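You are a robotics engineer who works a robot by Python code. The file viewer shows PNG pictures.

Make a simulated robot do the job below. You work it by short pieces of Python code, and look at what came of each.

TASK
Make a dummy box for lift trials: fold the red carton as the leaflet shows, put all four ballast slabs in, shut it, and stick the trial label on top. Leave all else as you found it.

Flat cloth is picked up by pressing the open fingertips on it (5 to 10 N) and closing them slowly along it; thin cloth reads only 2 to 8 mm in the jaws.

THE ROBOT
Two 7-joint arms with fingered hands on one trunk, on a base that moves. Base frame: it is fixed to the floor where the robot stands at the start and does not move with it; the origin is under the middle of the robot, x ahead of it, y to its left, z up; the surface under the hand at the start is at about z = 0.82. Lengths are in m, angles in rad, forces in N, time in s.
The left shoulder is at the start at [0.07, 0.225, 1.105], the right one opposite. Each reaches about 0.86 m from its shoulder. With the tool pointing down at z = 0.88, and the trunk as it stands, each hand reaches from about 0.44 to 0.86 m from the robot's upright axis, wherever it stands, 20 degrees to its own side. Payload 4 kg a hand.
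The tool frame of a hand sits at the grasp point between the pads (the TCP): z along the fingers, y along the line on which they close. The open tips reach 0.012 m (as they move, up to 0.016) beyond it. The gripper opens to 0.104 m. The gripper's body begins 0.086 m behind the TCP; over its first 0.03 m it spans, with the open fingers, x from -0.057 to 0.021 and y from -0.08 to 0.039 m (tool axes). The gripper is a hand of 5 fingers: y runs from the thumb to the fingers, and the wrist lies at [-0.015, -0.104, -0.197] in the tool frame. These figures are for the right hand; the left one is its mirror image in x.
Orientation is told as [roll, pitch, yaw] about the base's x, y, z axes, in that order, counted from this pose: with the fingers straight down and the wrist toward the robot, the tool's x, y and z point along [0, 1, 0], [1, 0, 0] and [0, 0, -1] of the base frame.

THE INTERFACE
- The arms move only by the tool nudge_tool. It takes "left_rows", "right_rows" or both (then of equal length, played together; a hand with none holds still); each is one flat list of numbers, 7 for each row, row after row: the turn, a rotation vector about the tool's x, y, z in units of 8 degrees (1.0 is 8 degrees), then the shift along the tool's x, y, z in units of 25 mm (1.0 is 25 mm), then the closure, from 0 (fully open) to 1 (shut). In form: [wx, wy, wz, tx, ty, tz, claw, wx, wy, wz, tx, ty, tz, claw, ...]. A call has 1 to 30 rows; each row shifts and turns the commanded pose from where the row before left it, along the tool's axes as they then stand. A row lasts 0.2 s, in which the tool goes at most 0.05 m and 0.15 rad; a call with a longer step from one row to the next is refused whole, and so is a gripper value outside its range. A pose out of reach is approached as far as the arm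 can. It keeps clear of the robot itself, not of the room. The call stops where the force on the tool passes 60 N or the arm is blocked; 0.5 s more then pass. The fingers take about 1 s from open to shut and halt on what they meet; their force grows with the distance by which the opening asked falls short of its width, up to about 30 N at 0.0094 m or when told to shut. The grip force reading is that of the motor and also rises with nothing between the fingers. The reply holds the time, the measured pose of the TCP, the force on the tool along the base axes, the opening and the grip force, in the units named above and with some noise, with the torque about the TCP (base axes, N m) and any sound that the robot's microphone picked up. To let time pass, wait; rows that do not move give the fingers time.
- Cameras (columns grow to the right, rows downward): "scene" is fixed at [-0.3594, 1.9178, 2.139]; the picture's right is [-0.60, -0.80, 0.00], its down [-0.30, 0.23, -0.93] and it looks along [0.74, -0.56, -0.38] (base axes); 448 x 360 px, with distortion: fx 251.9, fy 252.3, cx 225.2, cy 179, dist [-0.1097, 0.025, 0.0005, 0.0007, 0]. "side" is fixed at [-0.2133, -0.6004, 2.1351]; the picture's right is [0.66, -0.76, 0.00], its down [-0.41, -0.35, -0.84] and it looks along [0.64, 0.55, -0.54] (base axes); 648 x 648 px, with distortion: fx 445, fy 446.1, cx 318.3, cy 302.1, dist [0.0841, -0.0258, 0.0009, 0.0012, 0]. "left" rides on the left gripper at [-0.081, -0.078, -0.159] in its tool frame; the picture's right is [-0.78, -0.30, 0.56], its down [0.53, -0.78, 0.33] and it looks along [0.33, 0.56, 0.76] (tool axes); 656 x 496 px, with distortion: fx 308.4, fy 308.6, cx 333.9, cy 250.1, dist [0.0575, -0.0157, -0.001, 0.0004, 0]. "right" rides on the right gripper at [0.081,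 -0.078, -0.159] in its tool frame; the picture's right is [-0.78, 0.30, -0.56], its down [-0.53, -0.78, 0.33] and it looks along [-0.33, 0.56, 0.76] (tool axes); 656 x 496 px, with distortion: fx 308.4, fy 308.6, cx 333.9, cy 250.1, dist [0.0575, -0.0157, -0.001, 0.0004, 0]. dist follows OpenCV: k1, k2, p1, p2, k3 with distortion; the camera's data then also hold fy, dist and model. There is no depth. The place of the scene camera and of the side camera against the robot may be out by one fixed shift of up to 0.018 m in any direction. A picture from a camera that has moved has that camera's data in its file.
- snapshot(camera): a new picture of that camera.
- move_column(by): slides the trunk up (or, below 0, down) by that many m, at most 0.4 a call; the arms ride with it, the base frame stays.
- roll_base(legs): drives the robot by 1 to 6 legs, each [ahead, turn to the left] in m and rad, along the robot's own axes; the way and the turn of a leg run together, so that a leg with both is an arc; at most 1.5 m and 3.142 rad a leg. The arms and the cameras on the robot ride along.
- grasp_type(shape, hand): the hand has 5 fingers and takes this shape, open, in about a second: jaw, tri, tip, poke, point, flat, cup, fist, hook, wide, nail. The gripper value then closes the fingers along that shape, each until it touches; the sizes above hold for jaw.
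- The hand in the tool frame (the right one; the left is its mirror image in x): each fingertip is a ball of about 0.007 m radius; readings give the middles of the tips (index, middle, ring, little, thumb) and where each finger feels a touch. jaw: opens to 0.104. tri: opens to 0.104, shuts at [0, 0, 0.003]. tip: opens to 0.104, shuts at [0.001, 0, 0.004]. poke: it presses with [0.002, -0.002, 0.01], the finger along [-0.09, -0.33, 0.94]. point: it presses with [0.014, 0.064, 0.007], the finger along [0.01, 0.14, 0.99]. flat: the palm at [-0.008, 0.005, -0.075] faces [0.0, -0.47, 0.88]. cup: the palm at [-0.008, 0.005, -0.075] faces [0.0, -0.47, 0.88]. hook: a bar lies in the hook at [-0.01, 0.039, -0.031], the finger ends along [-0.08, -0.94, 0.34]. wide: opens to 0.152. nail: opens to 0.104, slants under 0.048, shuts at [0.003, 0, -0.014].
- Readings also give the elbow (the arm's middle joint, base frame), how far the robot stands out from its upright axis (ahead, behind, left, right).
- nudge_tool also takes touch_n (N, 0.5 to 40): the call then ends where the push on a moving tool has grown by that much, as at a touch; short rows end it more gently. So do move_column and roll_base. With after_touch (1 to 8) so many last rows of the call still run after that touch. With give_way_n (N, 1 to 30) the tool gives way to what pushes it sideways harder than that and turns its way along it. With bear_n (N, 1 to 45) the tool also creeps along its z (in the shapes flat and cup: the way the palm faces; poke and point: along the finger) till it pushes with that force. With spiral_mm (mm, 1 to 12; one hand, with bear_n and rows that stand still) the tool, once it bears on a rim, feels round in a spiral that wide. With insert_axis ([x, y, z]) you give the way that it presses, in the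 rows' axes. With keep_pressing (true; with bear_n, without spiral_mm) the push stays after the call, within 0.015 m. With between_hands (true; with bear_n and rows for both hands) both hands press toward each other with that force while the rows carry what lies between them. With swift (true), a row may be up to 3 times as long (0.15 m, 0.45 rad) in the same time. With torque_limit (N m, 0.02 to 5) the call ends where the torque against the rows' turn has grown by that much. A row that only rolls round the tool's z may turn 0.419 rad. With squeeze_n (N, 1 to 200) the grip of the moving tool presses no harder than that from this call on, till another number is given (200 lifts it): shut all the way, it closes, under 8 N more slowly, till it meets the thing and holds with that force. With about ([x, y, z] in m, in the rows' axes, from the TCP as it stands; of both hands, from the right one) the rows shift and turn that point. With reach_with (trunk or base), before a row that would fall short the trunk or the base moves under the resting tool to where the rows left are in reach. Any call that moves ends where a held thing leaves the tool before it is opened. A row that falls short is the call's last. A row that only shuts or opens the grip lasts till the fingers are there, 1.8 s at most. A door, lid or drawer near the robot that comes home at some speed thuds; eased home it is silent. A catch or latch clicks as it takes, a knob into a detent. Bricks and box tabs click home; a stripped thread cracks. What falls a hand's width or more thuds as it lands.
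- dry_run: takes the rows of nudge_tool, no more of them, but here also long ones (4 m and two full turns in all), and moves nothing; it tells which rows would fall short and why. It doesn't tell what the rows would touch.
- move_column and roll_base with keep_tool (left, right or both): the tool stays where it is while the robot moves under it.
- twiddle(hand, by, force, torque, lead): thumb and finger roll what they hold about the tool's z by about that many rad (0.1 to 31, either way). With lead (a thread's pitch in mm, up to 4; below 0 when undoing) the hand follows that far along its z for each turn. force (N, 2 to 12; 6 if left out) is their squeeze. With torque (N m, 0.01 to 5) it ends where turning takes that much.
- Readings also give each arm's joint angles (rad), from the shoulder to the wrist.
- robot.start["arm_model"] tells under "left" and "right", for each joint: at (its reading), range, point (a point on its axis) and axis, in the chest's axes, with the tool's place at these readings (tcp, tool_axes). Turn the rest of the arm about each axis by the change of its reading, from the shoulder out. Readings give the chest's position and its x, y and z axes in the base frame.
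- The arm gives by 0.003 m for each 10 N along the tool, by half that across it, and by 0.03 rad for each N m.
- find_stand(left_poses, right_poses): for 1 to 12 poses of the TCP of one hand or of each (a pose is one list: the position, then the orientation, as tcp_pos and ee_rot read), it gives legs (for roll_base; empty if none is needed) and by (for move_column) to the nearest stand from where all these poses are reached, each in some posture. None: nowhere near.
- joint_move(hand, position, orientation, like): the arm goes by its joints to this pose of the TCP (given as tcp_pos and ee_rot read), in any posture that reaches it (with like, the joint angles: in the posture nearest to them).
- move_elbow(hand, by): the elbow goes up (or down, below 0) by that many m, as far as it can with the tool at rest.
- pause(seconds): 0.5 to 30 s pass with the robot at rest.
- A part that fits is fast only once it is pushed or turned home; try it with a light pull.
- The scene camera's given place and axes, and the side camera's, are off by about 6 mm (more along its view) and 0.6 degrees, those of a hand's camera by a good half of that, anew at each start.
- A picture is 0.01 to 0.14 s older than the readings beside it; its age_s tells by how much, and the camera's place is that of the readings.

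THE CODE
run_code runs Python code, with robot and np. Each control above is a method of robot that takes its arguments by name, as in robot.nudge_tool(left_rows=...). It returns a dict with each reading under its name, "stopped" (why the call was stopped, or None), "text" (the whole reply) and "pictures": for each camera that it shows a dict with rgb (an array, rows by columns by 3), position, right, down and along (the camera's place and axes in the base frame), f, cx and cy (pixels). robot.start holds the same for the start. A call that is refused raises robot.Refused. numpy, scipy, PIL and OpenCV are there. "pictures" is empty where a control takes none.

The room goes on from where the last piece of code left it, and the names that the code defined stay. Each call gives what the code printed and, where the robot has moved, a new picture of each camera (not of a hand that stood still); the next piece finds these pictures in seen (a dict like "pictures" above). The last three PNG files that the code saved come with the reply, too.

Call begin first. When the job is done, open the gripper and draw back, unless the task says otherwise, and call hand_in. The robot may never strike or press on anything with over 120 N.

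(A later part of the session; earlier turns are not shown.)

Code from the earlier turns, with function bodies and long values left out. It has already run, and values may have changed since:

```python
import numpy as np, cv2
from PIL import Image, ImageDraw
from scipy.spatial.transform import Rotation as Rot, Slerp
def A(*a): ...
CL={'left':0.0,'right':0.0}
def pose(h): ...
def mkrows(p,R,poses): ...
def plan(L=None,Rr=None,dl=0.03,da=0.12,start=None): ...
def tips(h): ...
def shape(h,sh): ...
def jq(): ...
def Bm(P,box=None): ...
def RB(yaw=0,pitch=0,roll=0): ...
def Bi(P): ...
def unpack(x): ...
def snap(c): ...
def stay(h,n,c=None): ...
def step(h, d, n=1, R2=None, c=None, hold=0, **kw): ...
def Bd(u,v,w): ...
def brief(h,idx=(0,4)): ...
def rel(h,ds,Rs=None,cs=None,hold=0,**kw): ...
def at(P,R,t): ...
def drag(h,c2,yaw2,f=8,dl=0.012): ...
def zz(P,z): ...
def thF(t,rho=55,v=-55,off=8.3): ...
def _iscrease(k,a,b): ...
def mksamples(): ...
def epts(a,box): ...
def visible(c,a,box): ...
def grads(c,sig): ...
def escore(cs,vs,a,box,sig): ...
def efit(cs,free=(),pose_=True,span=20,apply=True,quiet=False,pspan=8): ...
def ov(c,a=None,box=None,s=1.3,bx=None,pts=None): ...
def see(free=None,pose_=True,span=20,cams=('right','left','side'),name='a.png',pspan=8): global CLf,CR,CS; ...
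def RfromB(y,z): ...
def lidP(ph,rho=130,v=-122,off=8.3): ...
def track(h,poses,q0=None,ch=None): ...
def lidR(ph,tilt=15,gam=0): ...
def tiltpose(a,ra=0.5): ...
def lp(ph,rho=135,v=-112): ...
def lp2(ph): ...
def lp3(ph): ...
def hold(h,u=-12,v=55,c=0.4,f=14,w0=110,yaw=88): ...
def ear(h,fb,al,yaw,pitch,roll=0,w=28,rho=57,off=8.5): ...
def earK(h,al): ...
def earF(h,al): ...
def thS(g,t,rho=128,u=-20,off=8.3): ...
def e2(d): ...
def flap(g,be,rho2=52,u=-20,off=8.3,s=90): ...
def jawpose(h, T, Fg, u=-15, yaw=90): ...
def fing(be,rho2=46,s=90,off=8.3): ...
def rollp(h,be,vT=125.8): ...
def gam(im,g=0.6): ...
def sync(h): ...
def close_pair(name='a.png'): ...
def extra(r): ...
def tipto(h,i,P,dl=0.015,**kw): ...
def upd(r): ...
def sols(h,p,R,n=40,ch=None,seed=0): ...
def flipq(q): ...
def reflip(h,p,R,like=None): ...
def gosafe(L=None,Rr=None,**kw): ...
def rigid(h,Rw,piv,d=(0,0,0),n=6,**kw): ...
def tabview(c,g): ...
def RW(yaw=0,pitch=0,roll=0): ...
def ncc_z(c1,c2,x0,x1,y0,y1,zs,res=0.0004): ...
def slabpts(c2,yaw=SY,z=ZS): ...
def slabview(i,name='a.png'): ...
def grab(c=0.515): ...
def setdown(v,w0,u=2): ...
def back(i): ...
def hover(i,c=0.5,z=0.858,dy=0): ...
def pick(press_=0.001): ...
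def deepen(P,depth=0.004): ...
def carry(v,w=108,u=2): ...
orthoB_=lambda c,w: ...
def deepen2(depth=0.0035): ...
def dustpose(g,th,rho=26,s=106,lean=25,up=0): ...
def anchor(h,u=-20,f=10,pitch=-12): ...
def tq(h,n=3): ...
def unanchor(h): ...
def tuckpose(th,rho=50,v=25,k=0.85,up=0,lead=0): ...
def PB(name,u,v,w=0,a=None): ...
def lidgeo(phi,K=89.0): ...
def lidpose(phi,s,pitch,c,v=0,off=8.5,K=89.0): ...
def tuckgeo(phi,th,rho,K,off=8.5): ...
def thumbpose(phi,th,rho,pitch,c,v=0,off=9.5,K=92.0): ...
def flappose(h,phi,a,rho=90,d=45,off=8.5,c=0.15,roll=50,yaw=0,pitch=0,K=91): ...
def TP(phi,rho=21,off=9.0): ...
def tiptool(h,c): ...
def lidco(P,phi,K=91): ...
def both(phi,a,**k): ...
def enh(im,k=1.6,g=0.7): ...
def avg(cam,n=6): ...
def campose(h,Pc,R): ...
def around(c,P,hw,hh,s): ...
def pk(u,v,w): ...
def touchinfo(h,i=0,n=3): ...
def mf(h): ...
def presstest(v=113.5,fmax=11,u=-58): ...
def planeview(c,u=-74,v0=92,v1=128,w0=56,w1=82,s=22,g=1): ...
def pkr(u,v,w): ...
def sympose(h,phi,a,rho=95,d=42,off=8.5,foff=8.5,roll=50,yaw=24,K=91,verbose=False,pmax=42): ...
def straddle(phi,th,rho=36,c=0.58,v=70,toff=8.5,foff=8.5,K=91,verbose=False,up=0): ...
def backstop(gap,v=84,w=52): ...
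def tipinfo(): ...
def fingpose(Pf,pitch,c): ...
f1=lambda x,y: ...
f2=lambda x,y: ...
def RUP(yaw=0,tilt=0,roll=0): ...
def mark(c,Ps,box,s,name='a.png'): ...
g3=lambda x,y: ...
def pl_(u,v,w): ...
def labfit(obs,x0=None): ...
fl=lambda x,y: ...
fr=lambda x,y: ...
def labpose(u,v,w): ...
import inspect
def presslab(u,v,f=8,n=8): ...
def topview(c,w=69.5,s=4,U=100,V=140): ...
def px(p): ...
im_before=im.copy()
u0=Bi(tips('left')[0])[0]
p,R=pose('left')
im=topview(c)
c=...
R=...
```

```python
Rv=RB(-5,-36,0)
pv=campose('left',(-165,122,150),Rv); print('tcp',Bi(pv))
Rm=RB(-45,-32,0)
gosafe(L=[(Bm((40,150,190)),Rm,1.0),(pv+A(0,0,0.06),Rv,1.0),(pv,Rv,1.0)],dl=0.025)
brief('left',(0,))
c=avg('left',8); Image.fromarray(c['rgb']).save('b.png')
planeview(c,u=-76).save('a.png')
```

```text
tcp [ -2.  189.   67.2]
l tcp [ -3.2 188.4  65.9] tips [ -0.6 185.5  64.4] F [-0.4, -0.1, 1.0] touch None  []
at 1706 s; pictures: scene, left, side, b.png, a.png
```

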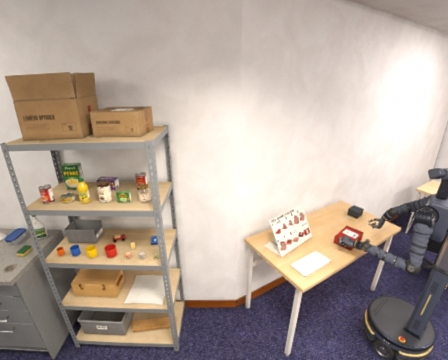

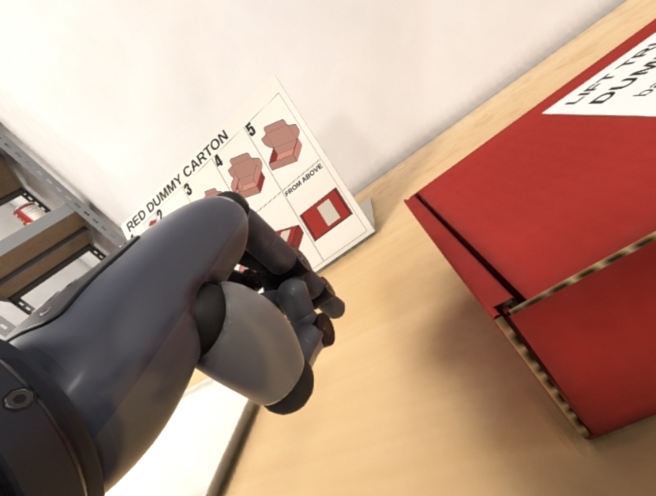

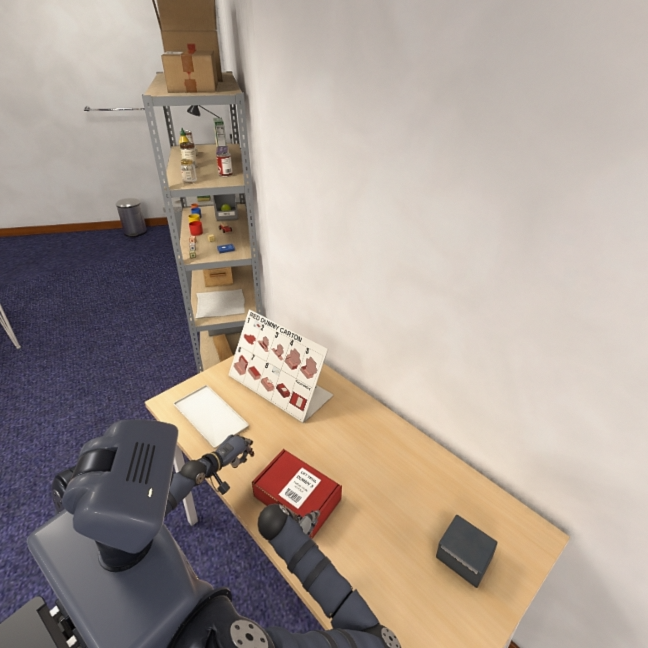

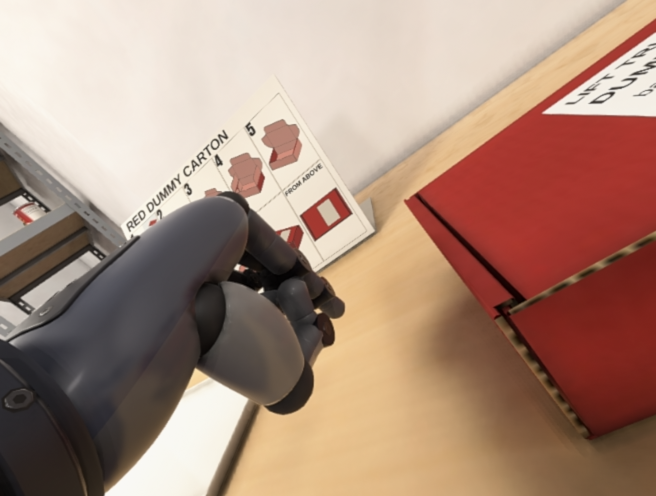

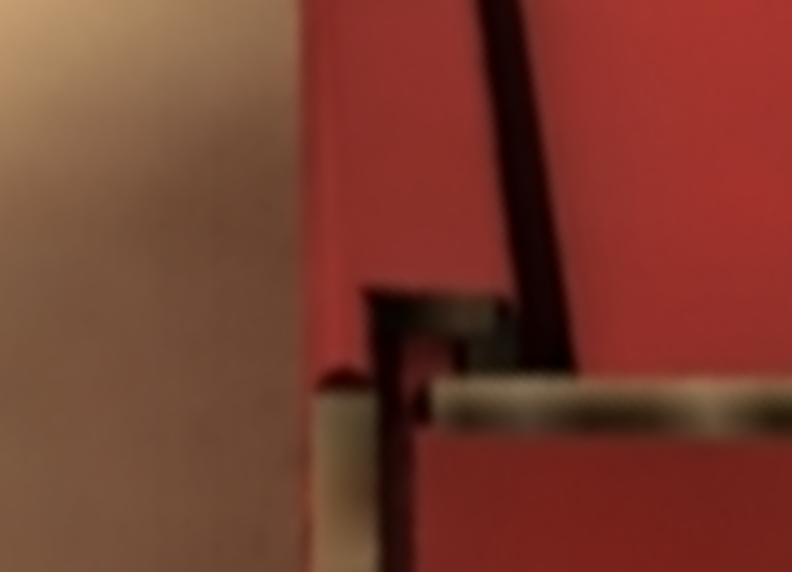

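```python
gosafe(L=[(pv+A(0,0,0.10),Rv,1.0),(Bm((30,230,230)),RB(-10,-30,0),1.0)],dl=0.03)
p,R=pose('right')
gosafe(Rr=[(Bm((-40,-280,230)),R,CL['right'])],dl=0.03)
print(robot.start['arm_model']['right'] if False else [j['range'] for j in robot.start['arm_model']['right']['joints']] if 'joints' in robot.start['arm_model']['right'] else robot.start['arm_model']['right'].keys())
jq()
p,R=pose('right')
Rn=RB(5,-36,0)
rv=Rot.from_matrix(R.T@Rn).as_rotvec(); print(np.degrees(rv),np.degrees(np.linalg.norm(rv)))
for sgn in (1,-1):
    Rm=R@Rot.from_rotvec([0,0,sgn*np.pi/2]).as_matrix()
    out=plan(None,[(p,Rm,CL['right']),(p,Rn,CL['right'])],0.06,0.25)
    print(sgn,len(out['right']),robot.dry_run(right_rows=mkrows(p,R,out['right'][:30]))['text'][:400])
```

```text
dict_keys(['at', 'range', 'point', 'axis', 'slides', 'tcp', 'tool_axes'])
left [0.066, 0.49, 0.234, 2.009, 0.623, -0.958, -0.075] elbow [-0.0614, 0.2797, 1.0232]
right [0.937, 0.775, -1.134, 2.138, 0.691, -1.477, -1.976] elbow [0.1068, -0.5487, 1.1682]
chest [-0.168, -0.1062, 1.3095] [-0.1701, -0.1036, 0.005]
[ -4.1836  49.4194 165.1583] 172.4443405420096
1 14 every row is in reach
right fingertips at the last pose, as now bent (base frame): [[0.386, -0.256, 1.056], [0.346, -0.274, 1.088], [0.341, -0.291, 1.094], [0.339, -0.302, 1.098], [0.367, -0.261, 1.043]]
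-1 15 right hand would fall short: row 12, 13, 14, 15 (row 12: joint 3, 7 at its end (1 is at the shoulder); short by 0.002 m and 0.244 rad; another posture of the arm reaches the last pose; with reach_with the robot looks for a place from which the rows are in reach)
right fingertips at the last pose, as now bent (base frame): [[0.386, -0.256, 1.056], [0.346, -0.274, 1.088], [0.341, -0.291, 1.094], [0.
at 1710 s; pictures: scene, right, left, side
```

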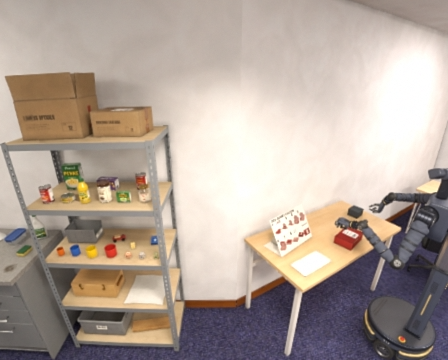

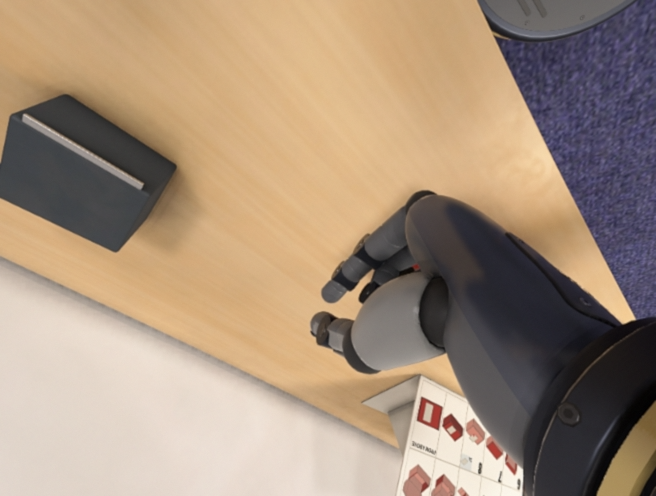

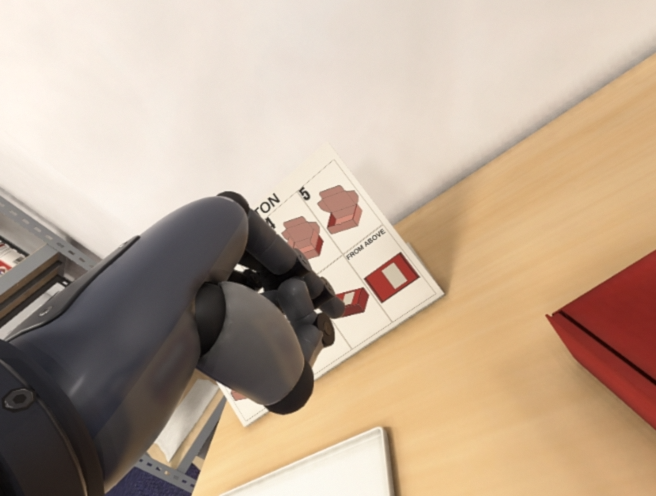

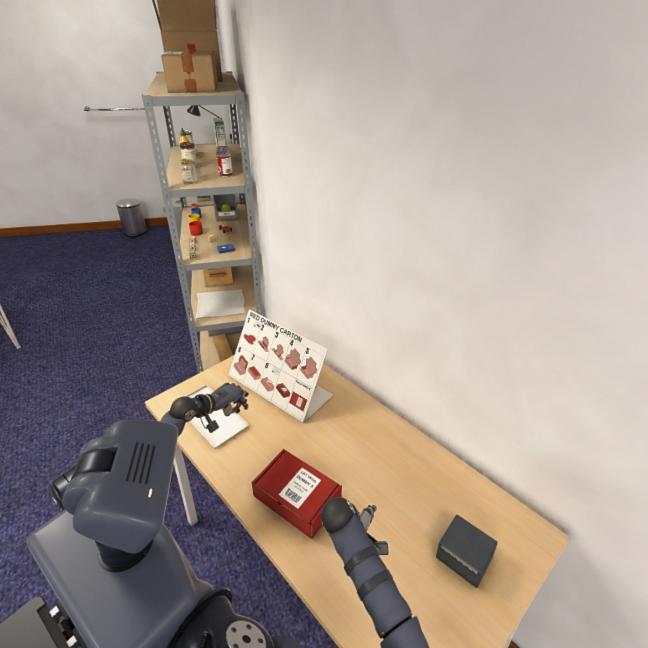

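```python
Rm=R@Rot.from_rotvec([0,0,np.pi/2]).as_matrix()
gosafe(Rr=[(p,Rm,CL['right']),(p,Rn,CL['right'])],dl=0.03)
jq()
pr=campose('right',(-165,-122,160),Rn); print('tcp',Bi(pr))
gosafe(Rr=[(pr+A(0,0,0.06),Rn,CL['right']),(pr,Rn,CL['right'])],dl=0.025)
brief('right')
c=avg('right',8); Image.fromarray(c['rgb']).save('b.png')
planeview(c,u=-76,g=-1).save('a.png')
```

```text
left [0.068, 0.49, 0.234, 2.009, 0.623, -0.96, -0.073] elbow [-0.0623, 0.2785, 1.0208]
right [0.009, 0.086, -0.122, 2.225, 0.091, -0.942, 0.016] elbow [-0.0766, -0.3562, 0.9792]
chest [-0.1686, -0.1065, 1.3066] [-0.1701, -0.1036, 0.005]
tcp [  -2.  -189.    77.2]
r tcp [  -2.2 -190.5   76.5] tips [   9.  -187.4   80.1] [ -10.5 -191.2   67.2] F [-0.9, -1.1, 0.4] touch None  []
at 1718 s; pictures: scene, right, side, b.png, a.png
```

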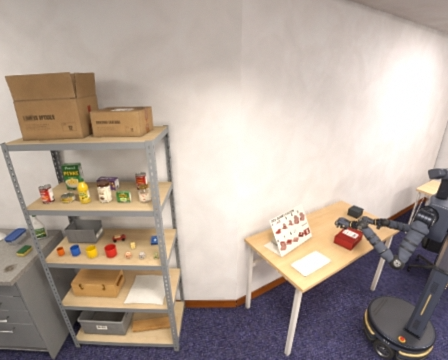

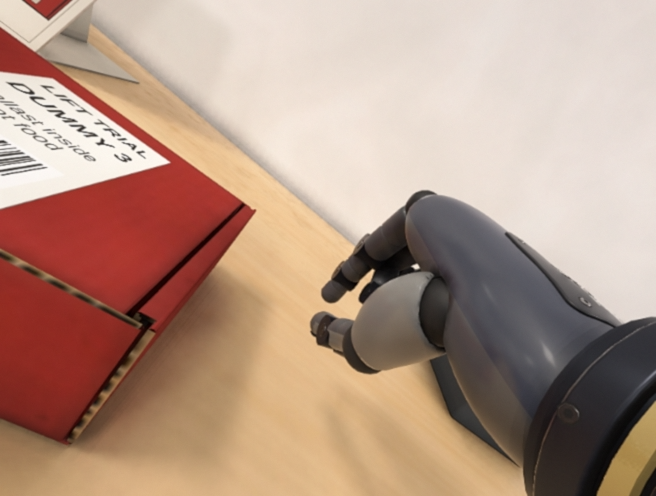

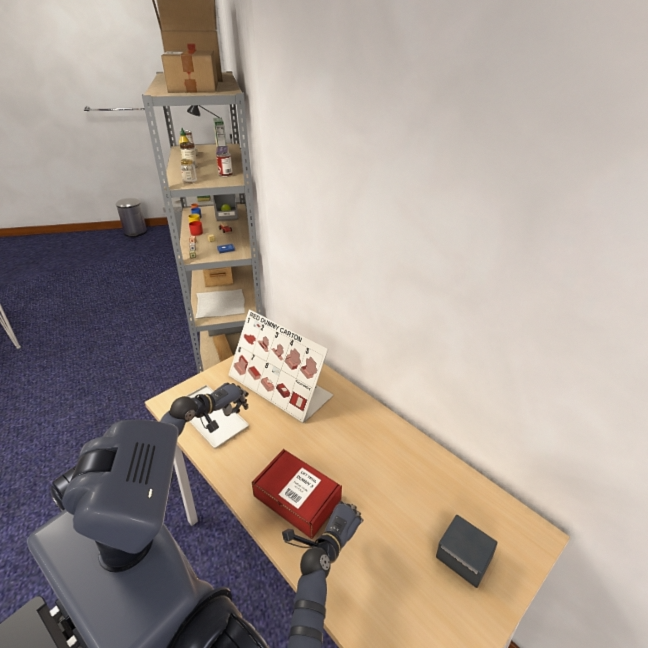

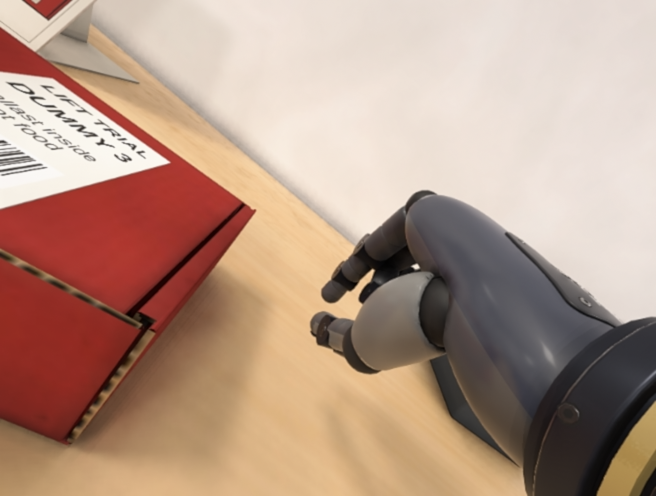

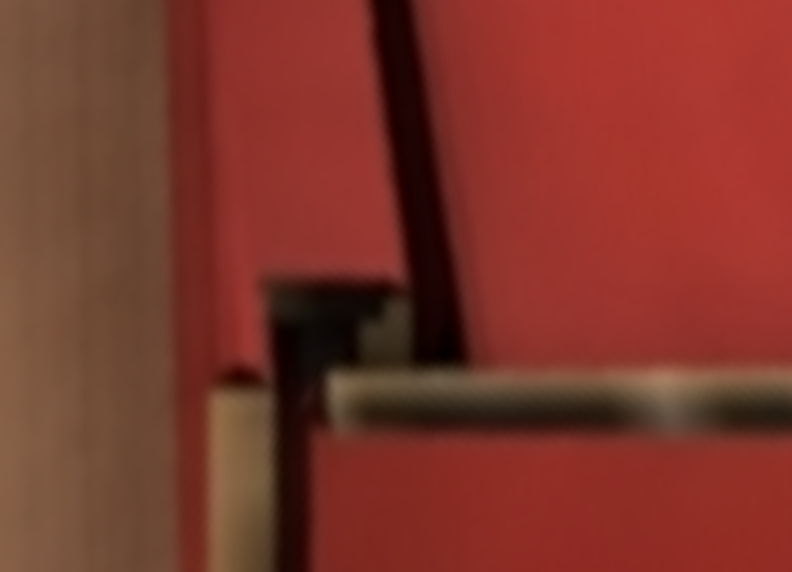

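```python
RLf=RB(-30,-25,0); RRf=RB(30,-25,0)
gosafe(Rr=[(pr+A(0,0,0.12),Rn,CL['right'])],dl=0.03)
gosafe(L=[(A(0.34,0.19,1.10),RLf,1.0)],Rr=[(A(0.36,-0.22,1.10),RRf,CL['right'])],dl=0.03)
shape('left','jaw'); shape('right','jaw')
upd(robot.nudge_tool(left_rows=stay('left',4,0.0),right_rows=stay('right',4,0.0)))
r=upd(robot.pause(seconds=6))
print(r['text'][:1500])
c3=avg('side',5); s0=robot.start['pictures']['side']
box=(130,290,590,640)
a=Image.fromarray(s0['rgb']).crop(box).resize((920,700),Image.BICUBIC); b=Image.fromarray(c3['rgb']).crop(box).resize((920,700),Image.BICUBIC)
W=Image.new('RGB',(1840,700)); W.paste(a,(0,0)); W.paste(b,(920,0)); W.save('a.png')
d=np.abs(c3['rgb'].astype(float)-s0['rgb'].astype(float)).mean(2)
c4=avg('scene',5); d2=np.abs(c4['rgb'].astype(float)-robot.start['pictures']['scene']['rgb'].astype(float)).mean(2)
D=np.zeros((648,648+448)); D[:,:648]=d; D[:360,648:]=d2
Image.fromarray(np.clip(D*4,0,255).astype(np.uint8)).save('b.png')
```

```text
left jaw [[-0.0051, 0.0541, 0.0038], [0.0113, 0.0514, 0.0046], [0.0279, 0.0533, 0.0022], [0.0444, 0.0471, -0.0143], [0.0001, -0.0559, 0.0029]] 0.0955
right jaw [[0.0056, 0.057, 0.0034], [-0.0115, 0.0526, 0.0043], [-0.0283, 0.0509, 0.002], [-0.043, 0.0461, -0.0135], [0.0002, -0.0586, 0.0027]] 0.0961
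time: 1729.3
left_tcp_pos: [0.3406, 0.1892, 1.0993]
left_ee_rot: [-0.007, -0.438, -0.432]
left_force: [0.6, 0.6, -0.7]
left_mean force: [0.03, 0.01, -0.1]
left_ft_torque: [-0.01, 0.02, -0.01]
left_width: 0.0967
left_grip_force: 0.2
left_shape: jaw
left_fingertips: [[-0.0051, 0.0561, 0.0035], [0.0119, 0.0595, 0.0041], [0.0282, 0.0591, -0.0002], [0.0424, 0.0572, -0.0189], [-0.0001, -0.0596, 0.0012]]
left_joint angles: [0.063, 0.681, 0.236, 2.171, 1.025, -1.155, -0.148]
left_elbow: [-0.065, 0.3301, 1.0565]
right_tcp_pos: [0.3615, -0.2202, 1.0983]
right_ee_rot: [0.004, -0.441, 0.604]
right_force: [0.6, -0.5, 0.8]
right_mean force: [-0.09, -0.14, -0.03]
right_ft_torque: [-0.02, 0.0, -0.02]
right_width: 0.1024
right_grip_force: 0.2
right_shape: jaw
right_fingertips: [[0.0056, 0.057, 0.0034], [-0.0109, 0.0597, 0.0038], [-0.0266, 0.0587, 0.0005], [-0.0428, 0.0571, -0.0187], [0.0002, -0.0586, 0.0027]]
right_joint angles: [0.497, 0.724, -0.525, 2.187, 0.7, -1.025, 0.311]
right_elbow: [0.0395, -0.543, 1.0917]
trunk travel left (down, up): [-0.803, 0.137]
robot x, y, heading: [-0.1701, -0.1036, 0.005]
stands out: [0.601, 0.27, 0.51, 0.514]
chest position: [-0.1686, -0.1067, 1.3068]
chest axes: [[1.0, 0.003, -0.0001], [-0.003, 1.0, 0.0], [0.0001, 0.0, 1.0]]
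at 1731 s; pictures: scene, right, left, side, a.png, b.png
```

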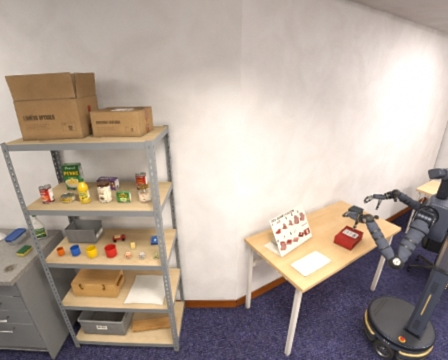

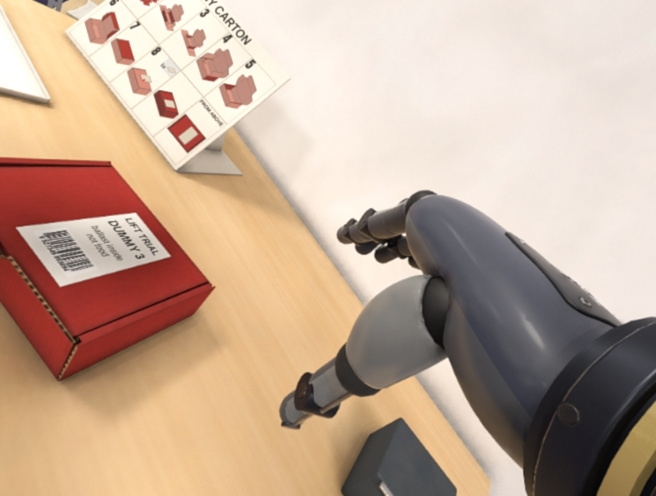

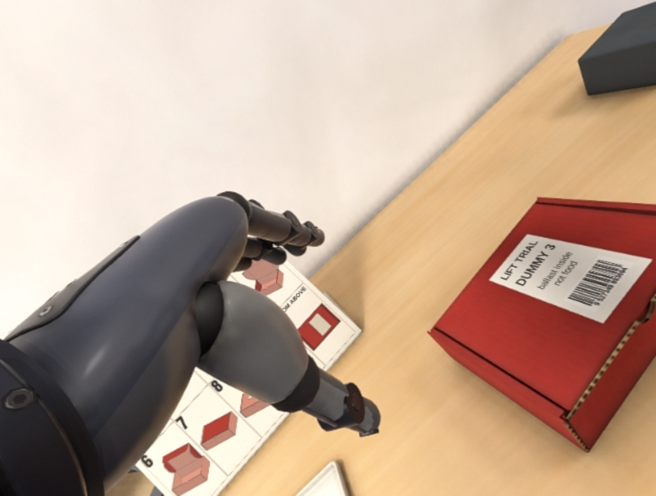

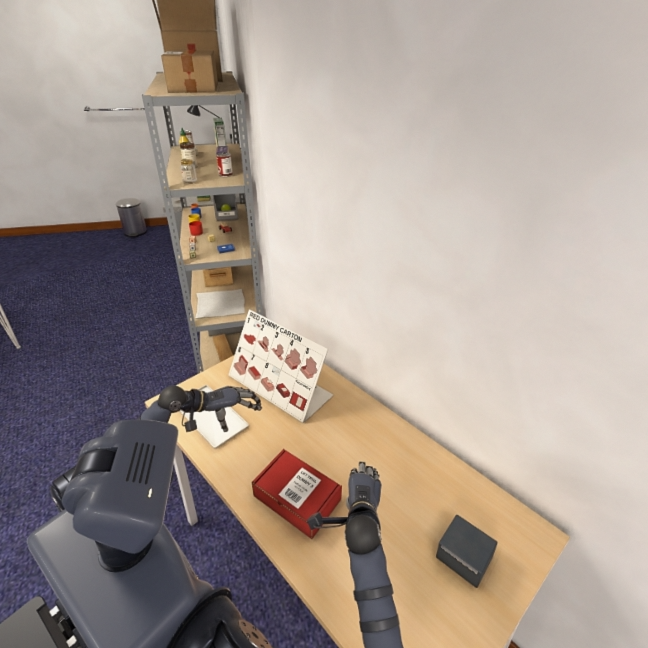

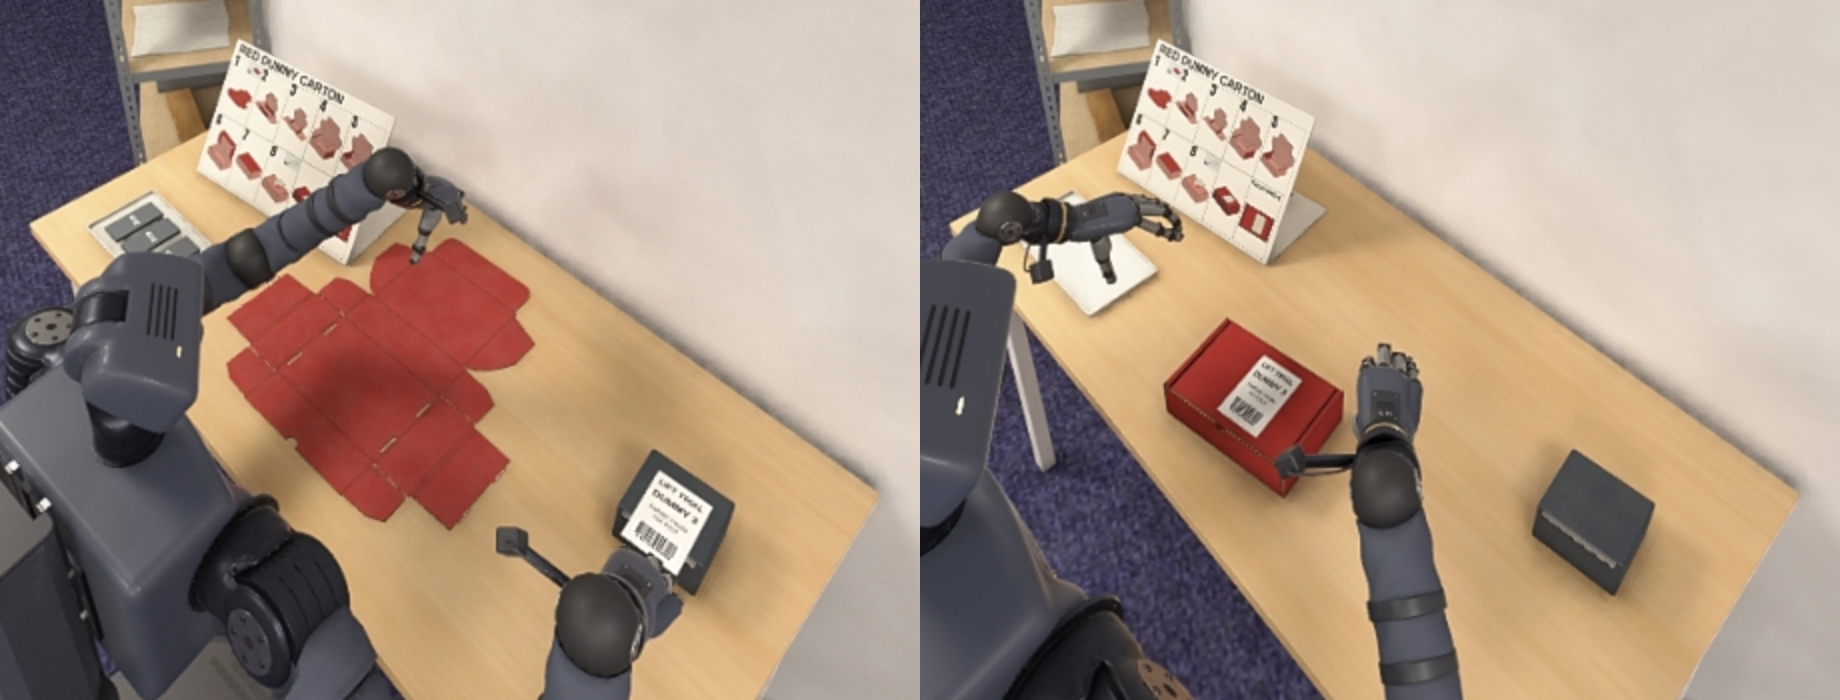

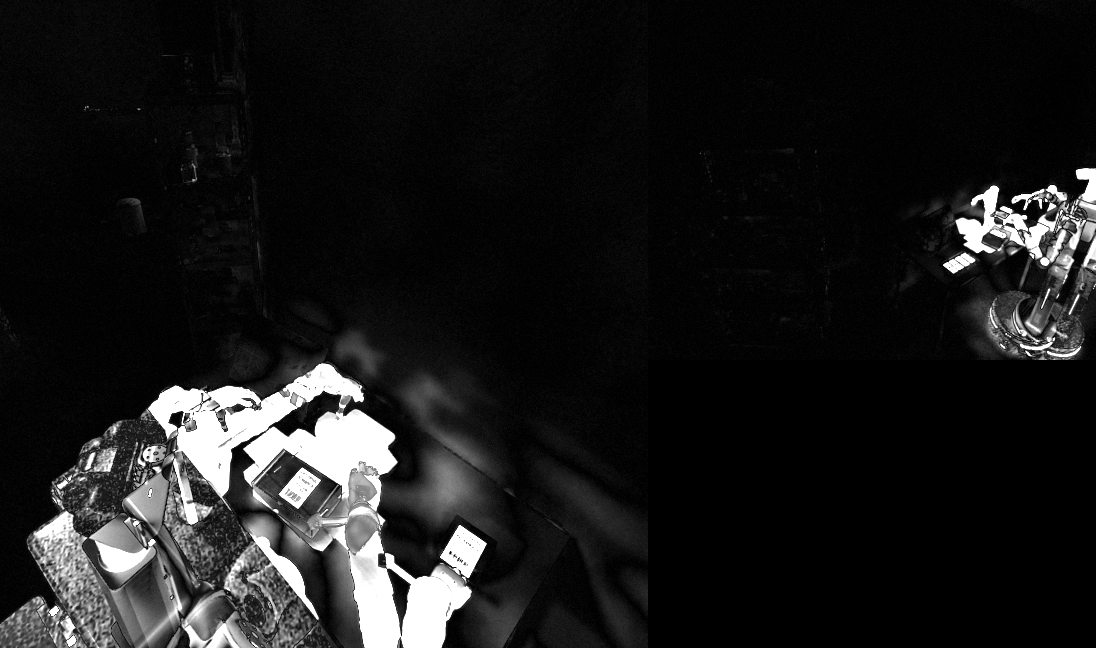

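Request:
hand_in()

```text
Handed in.
```

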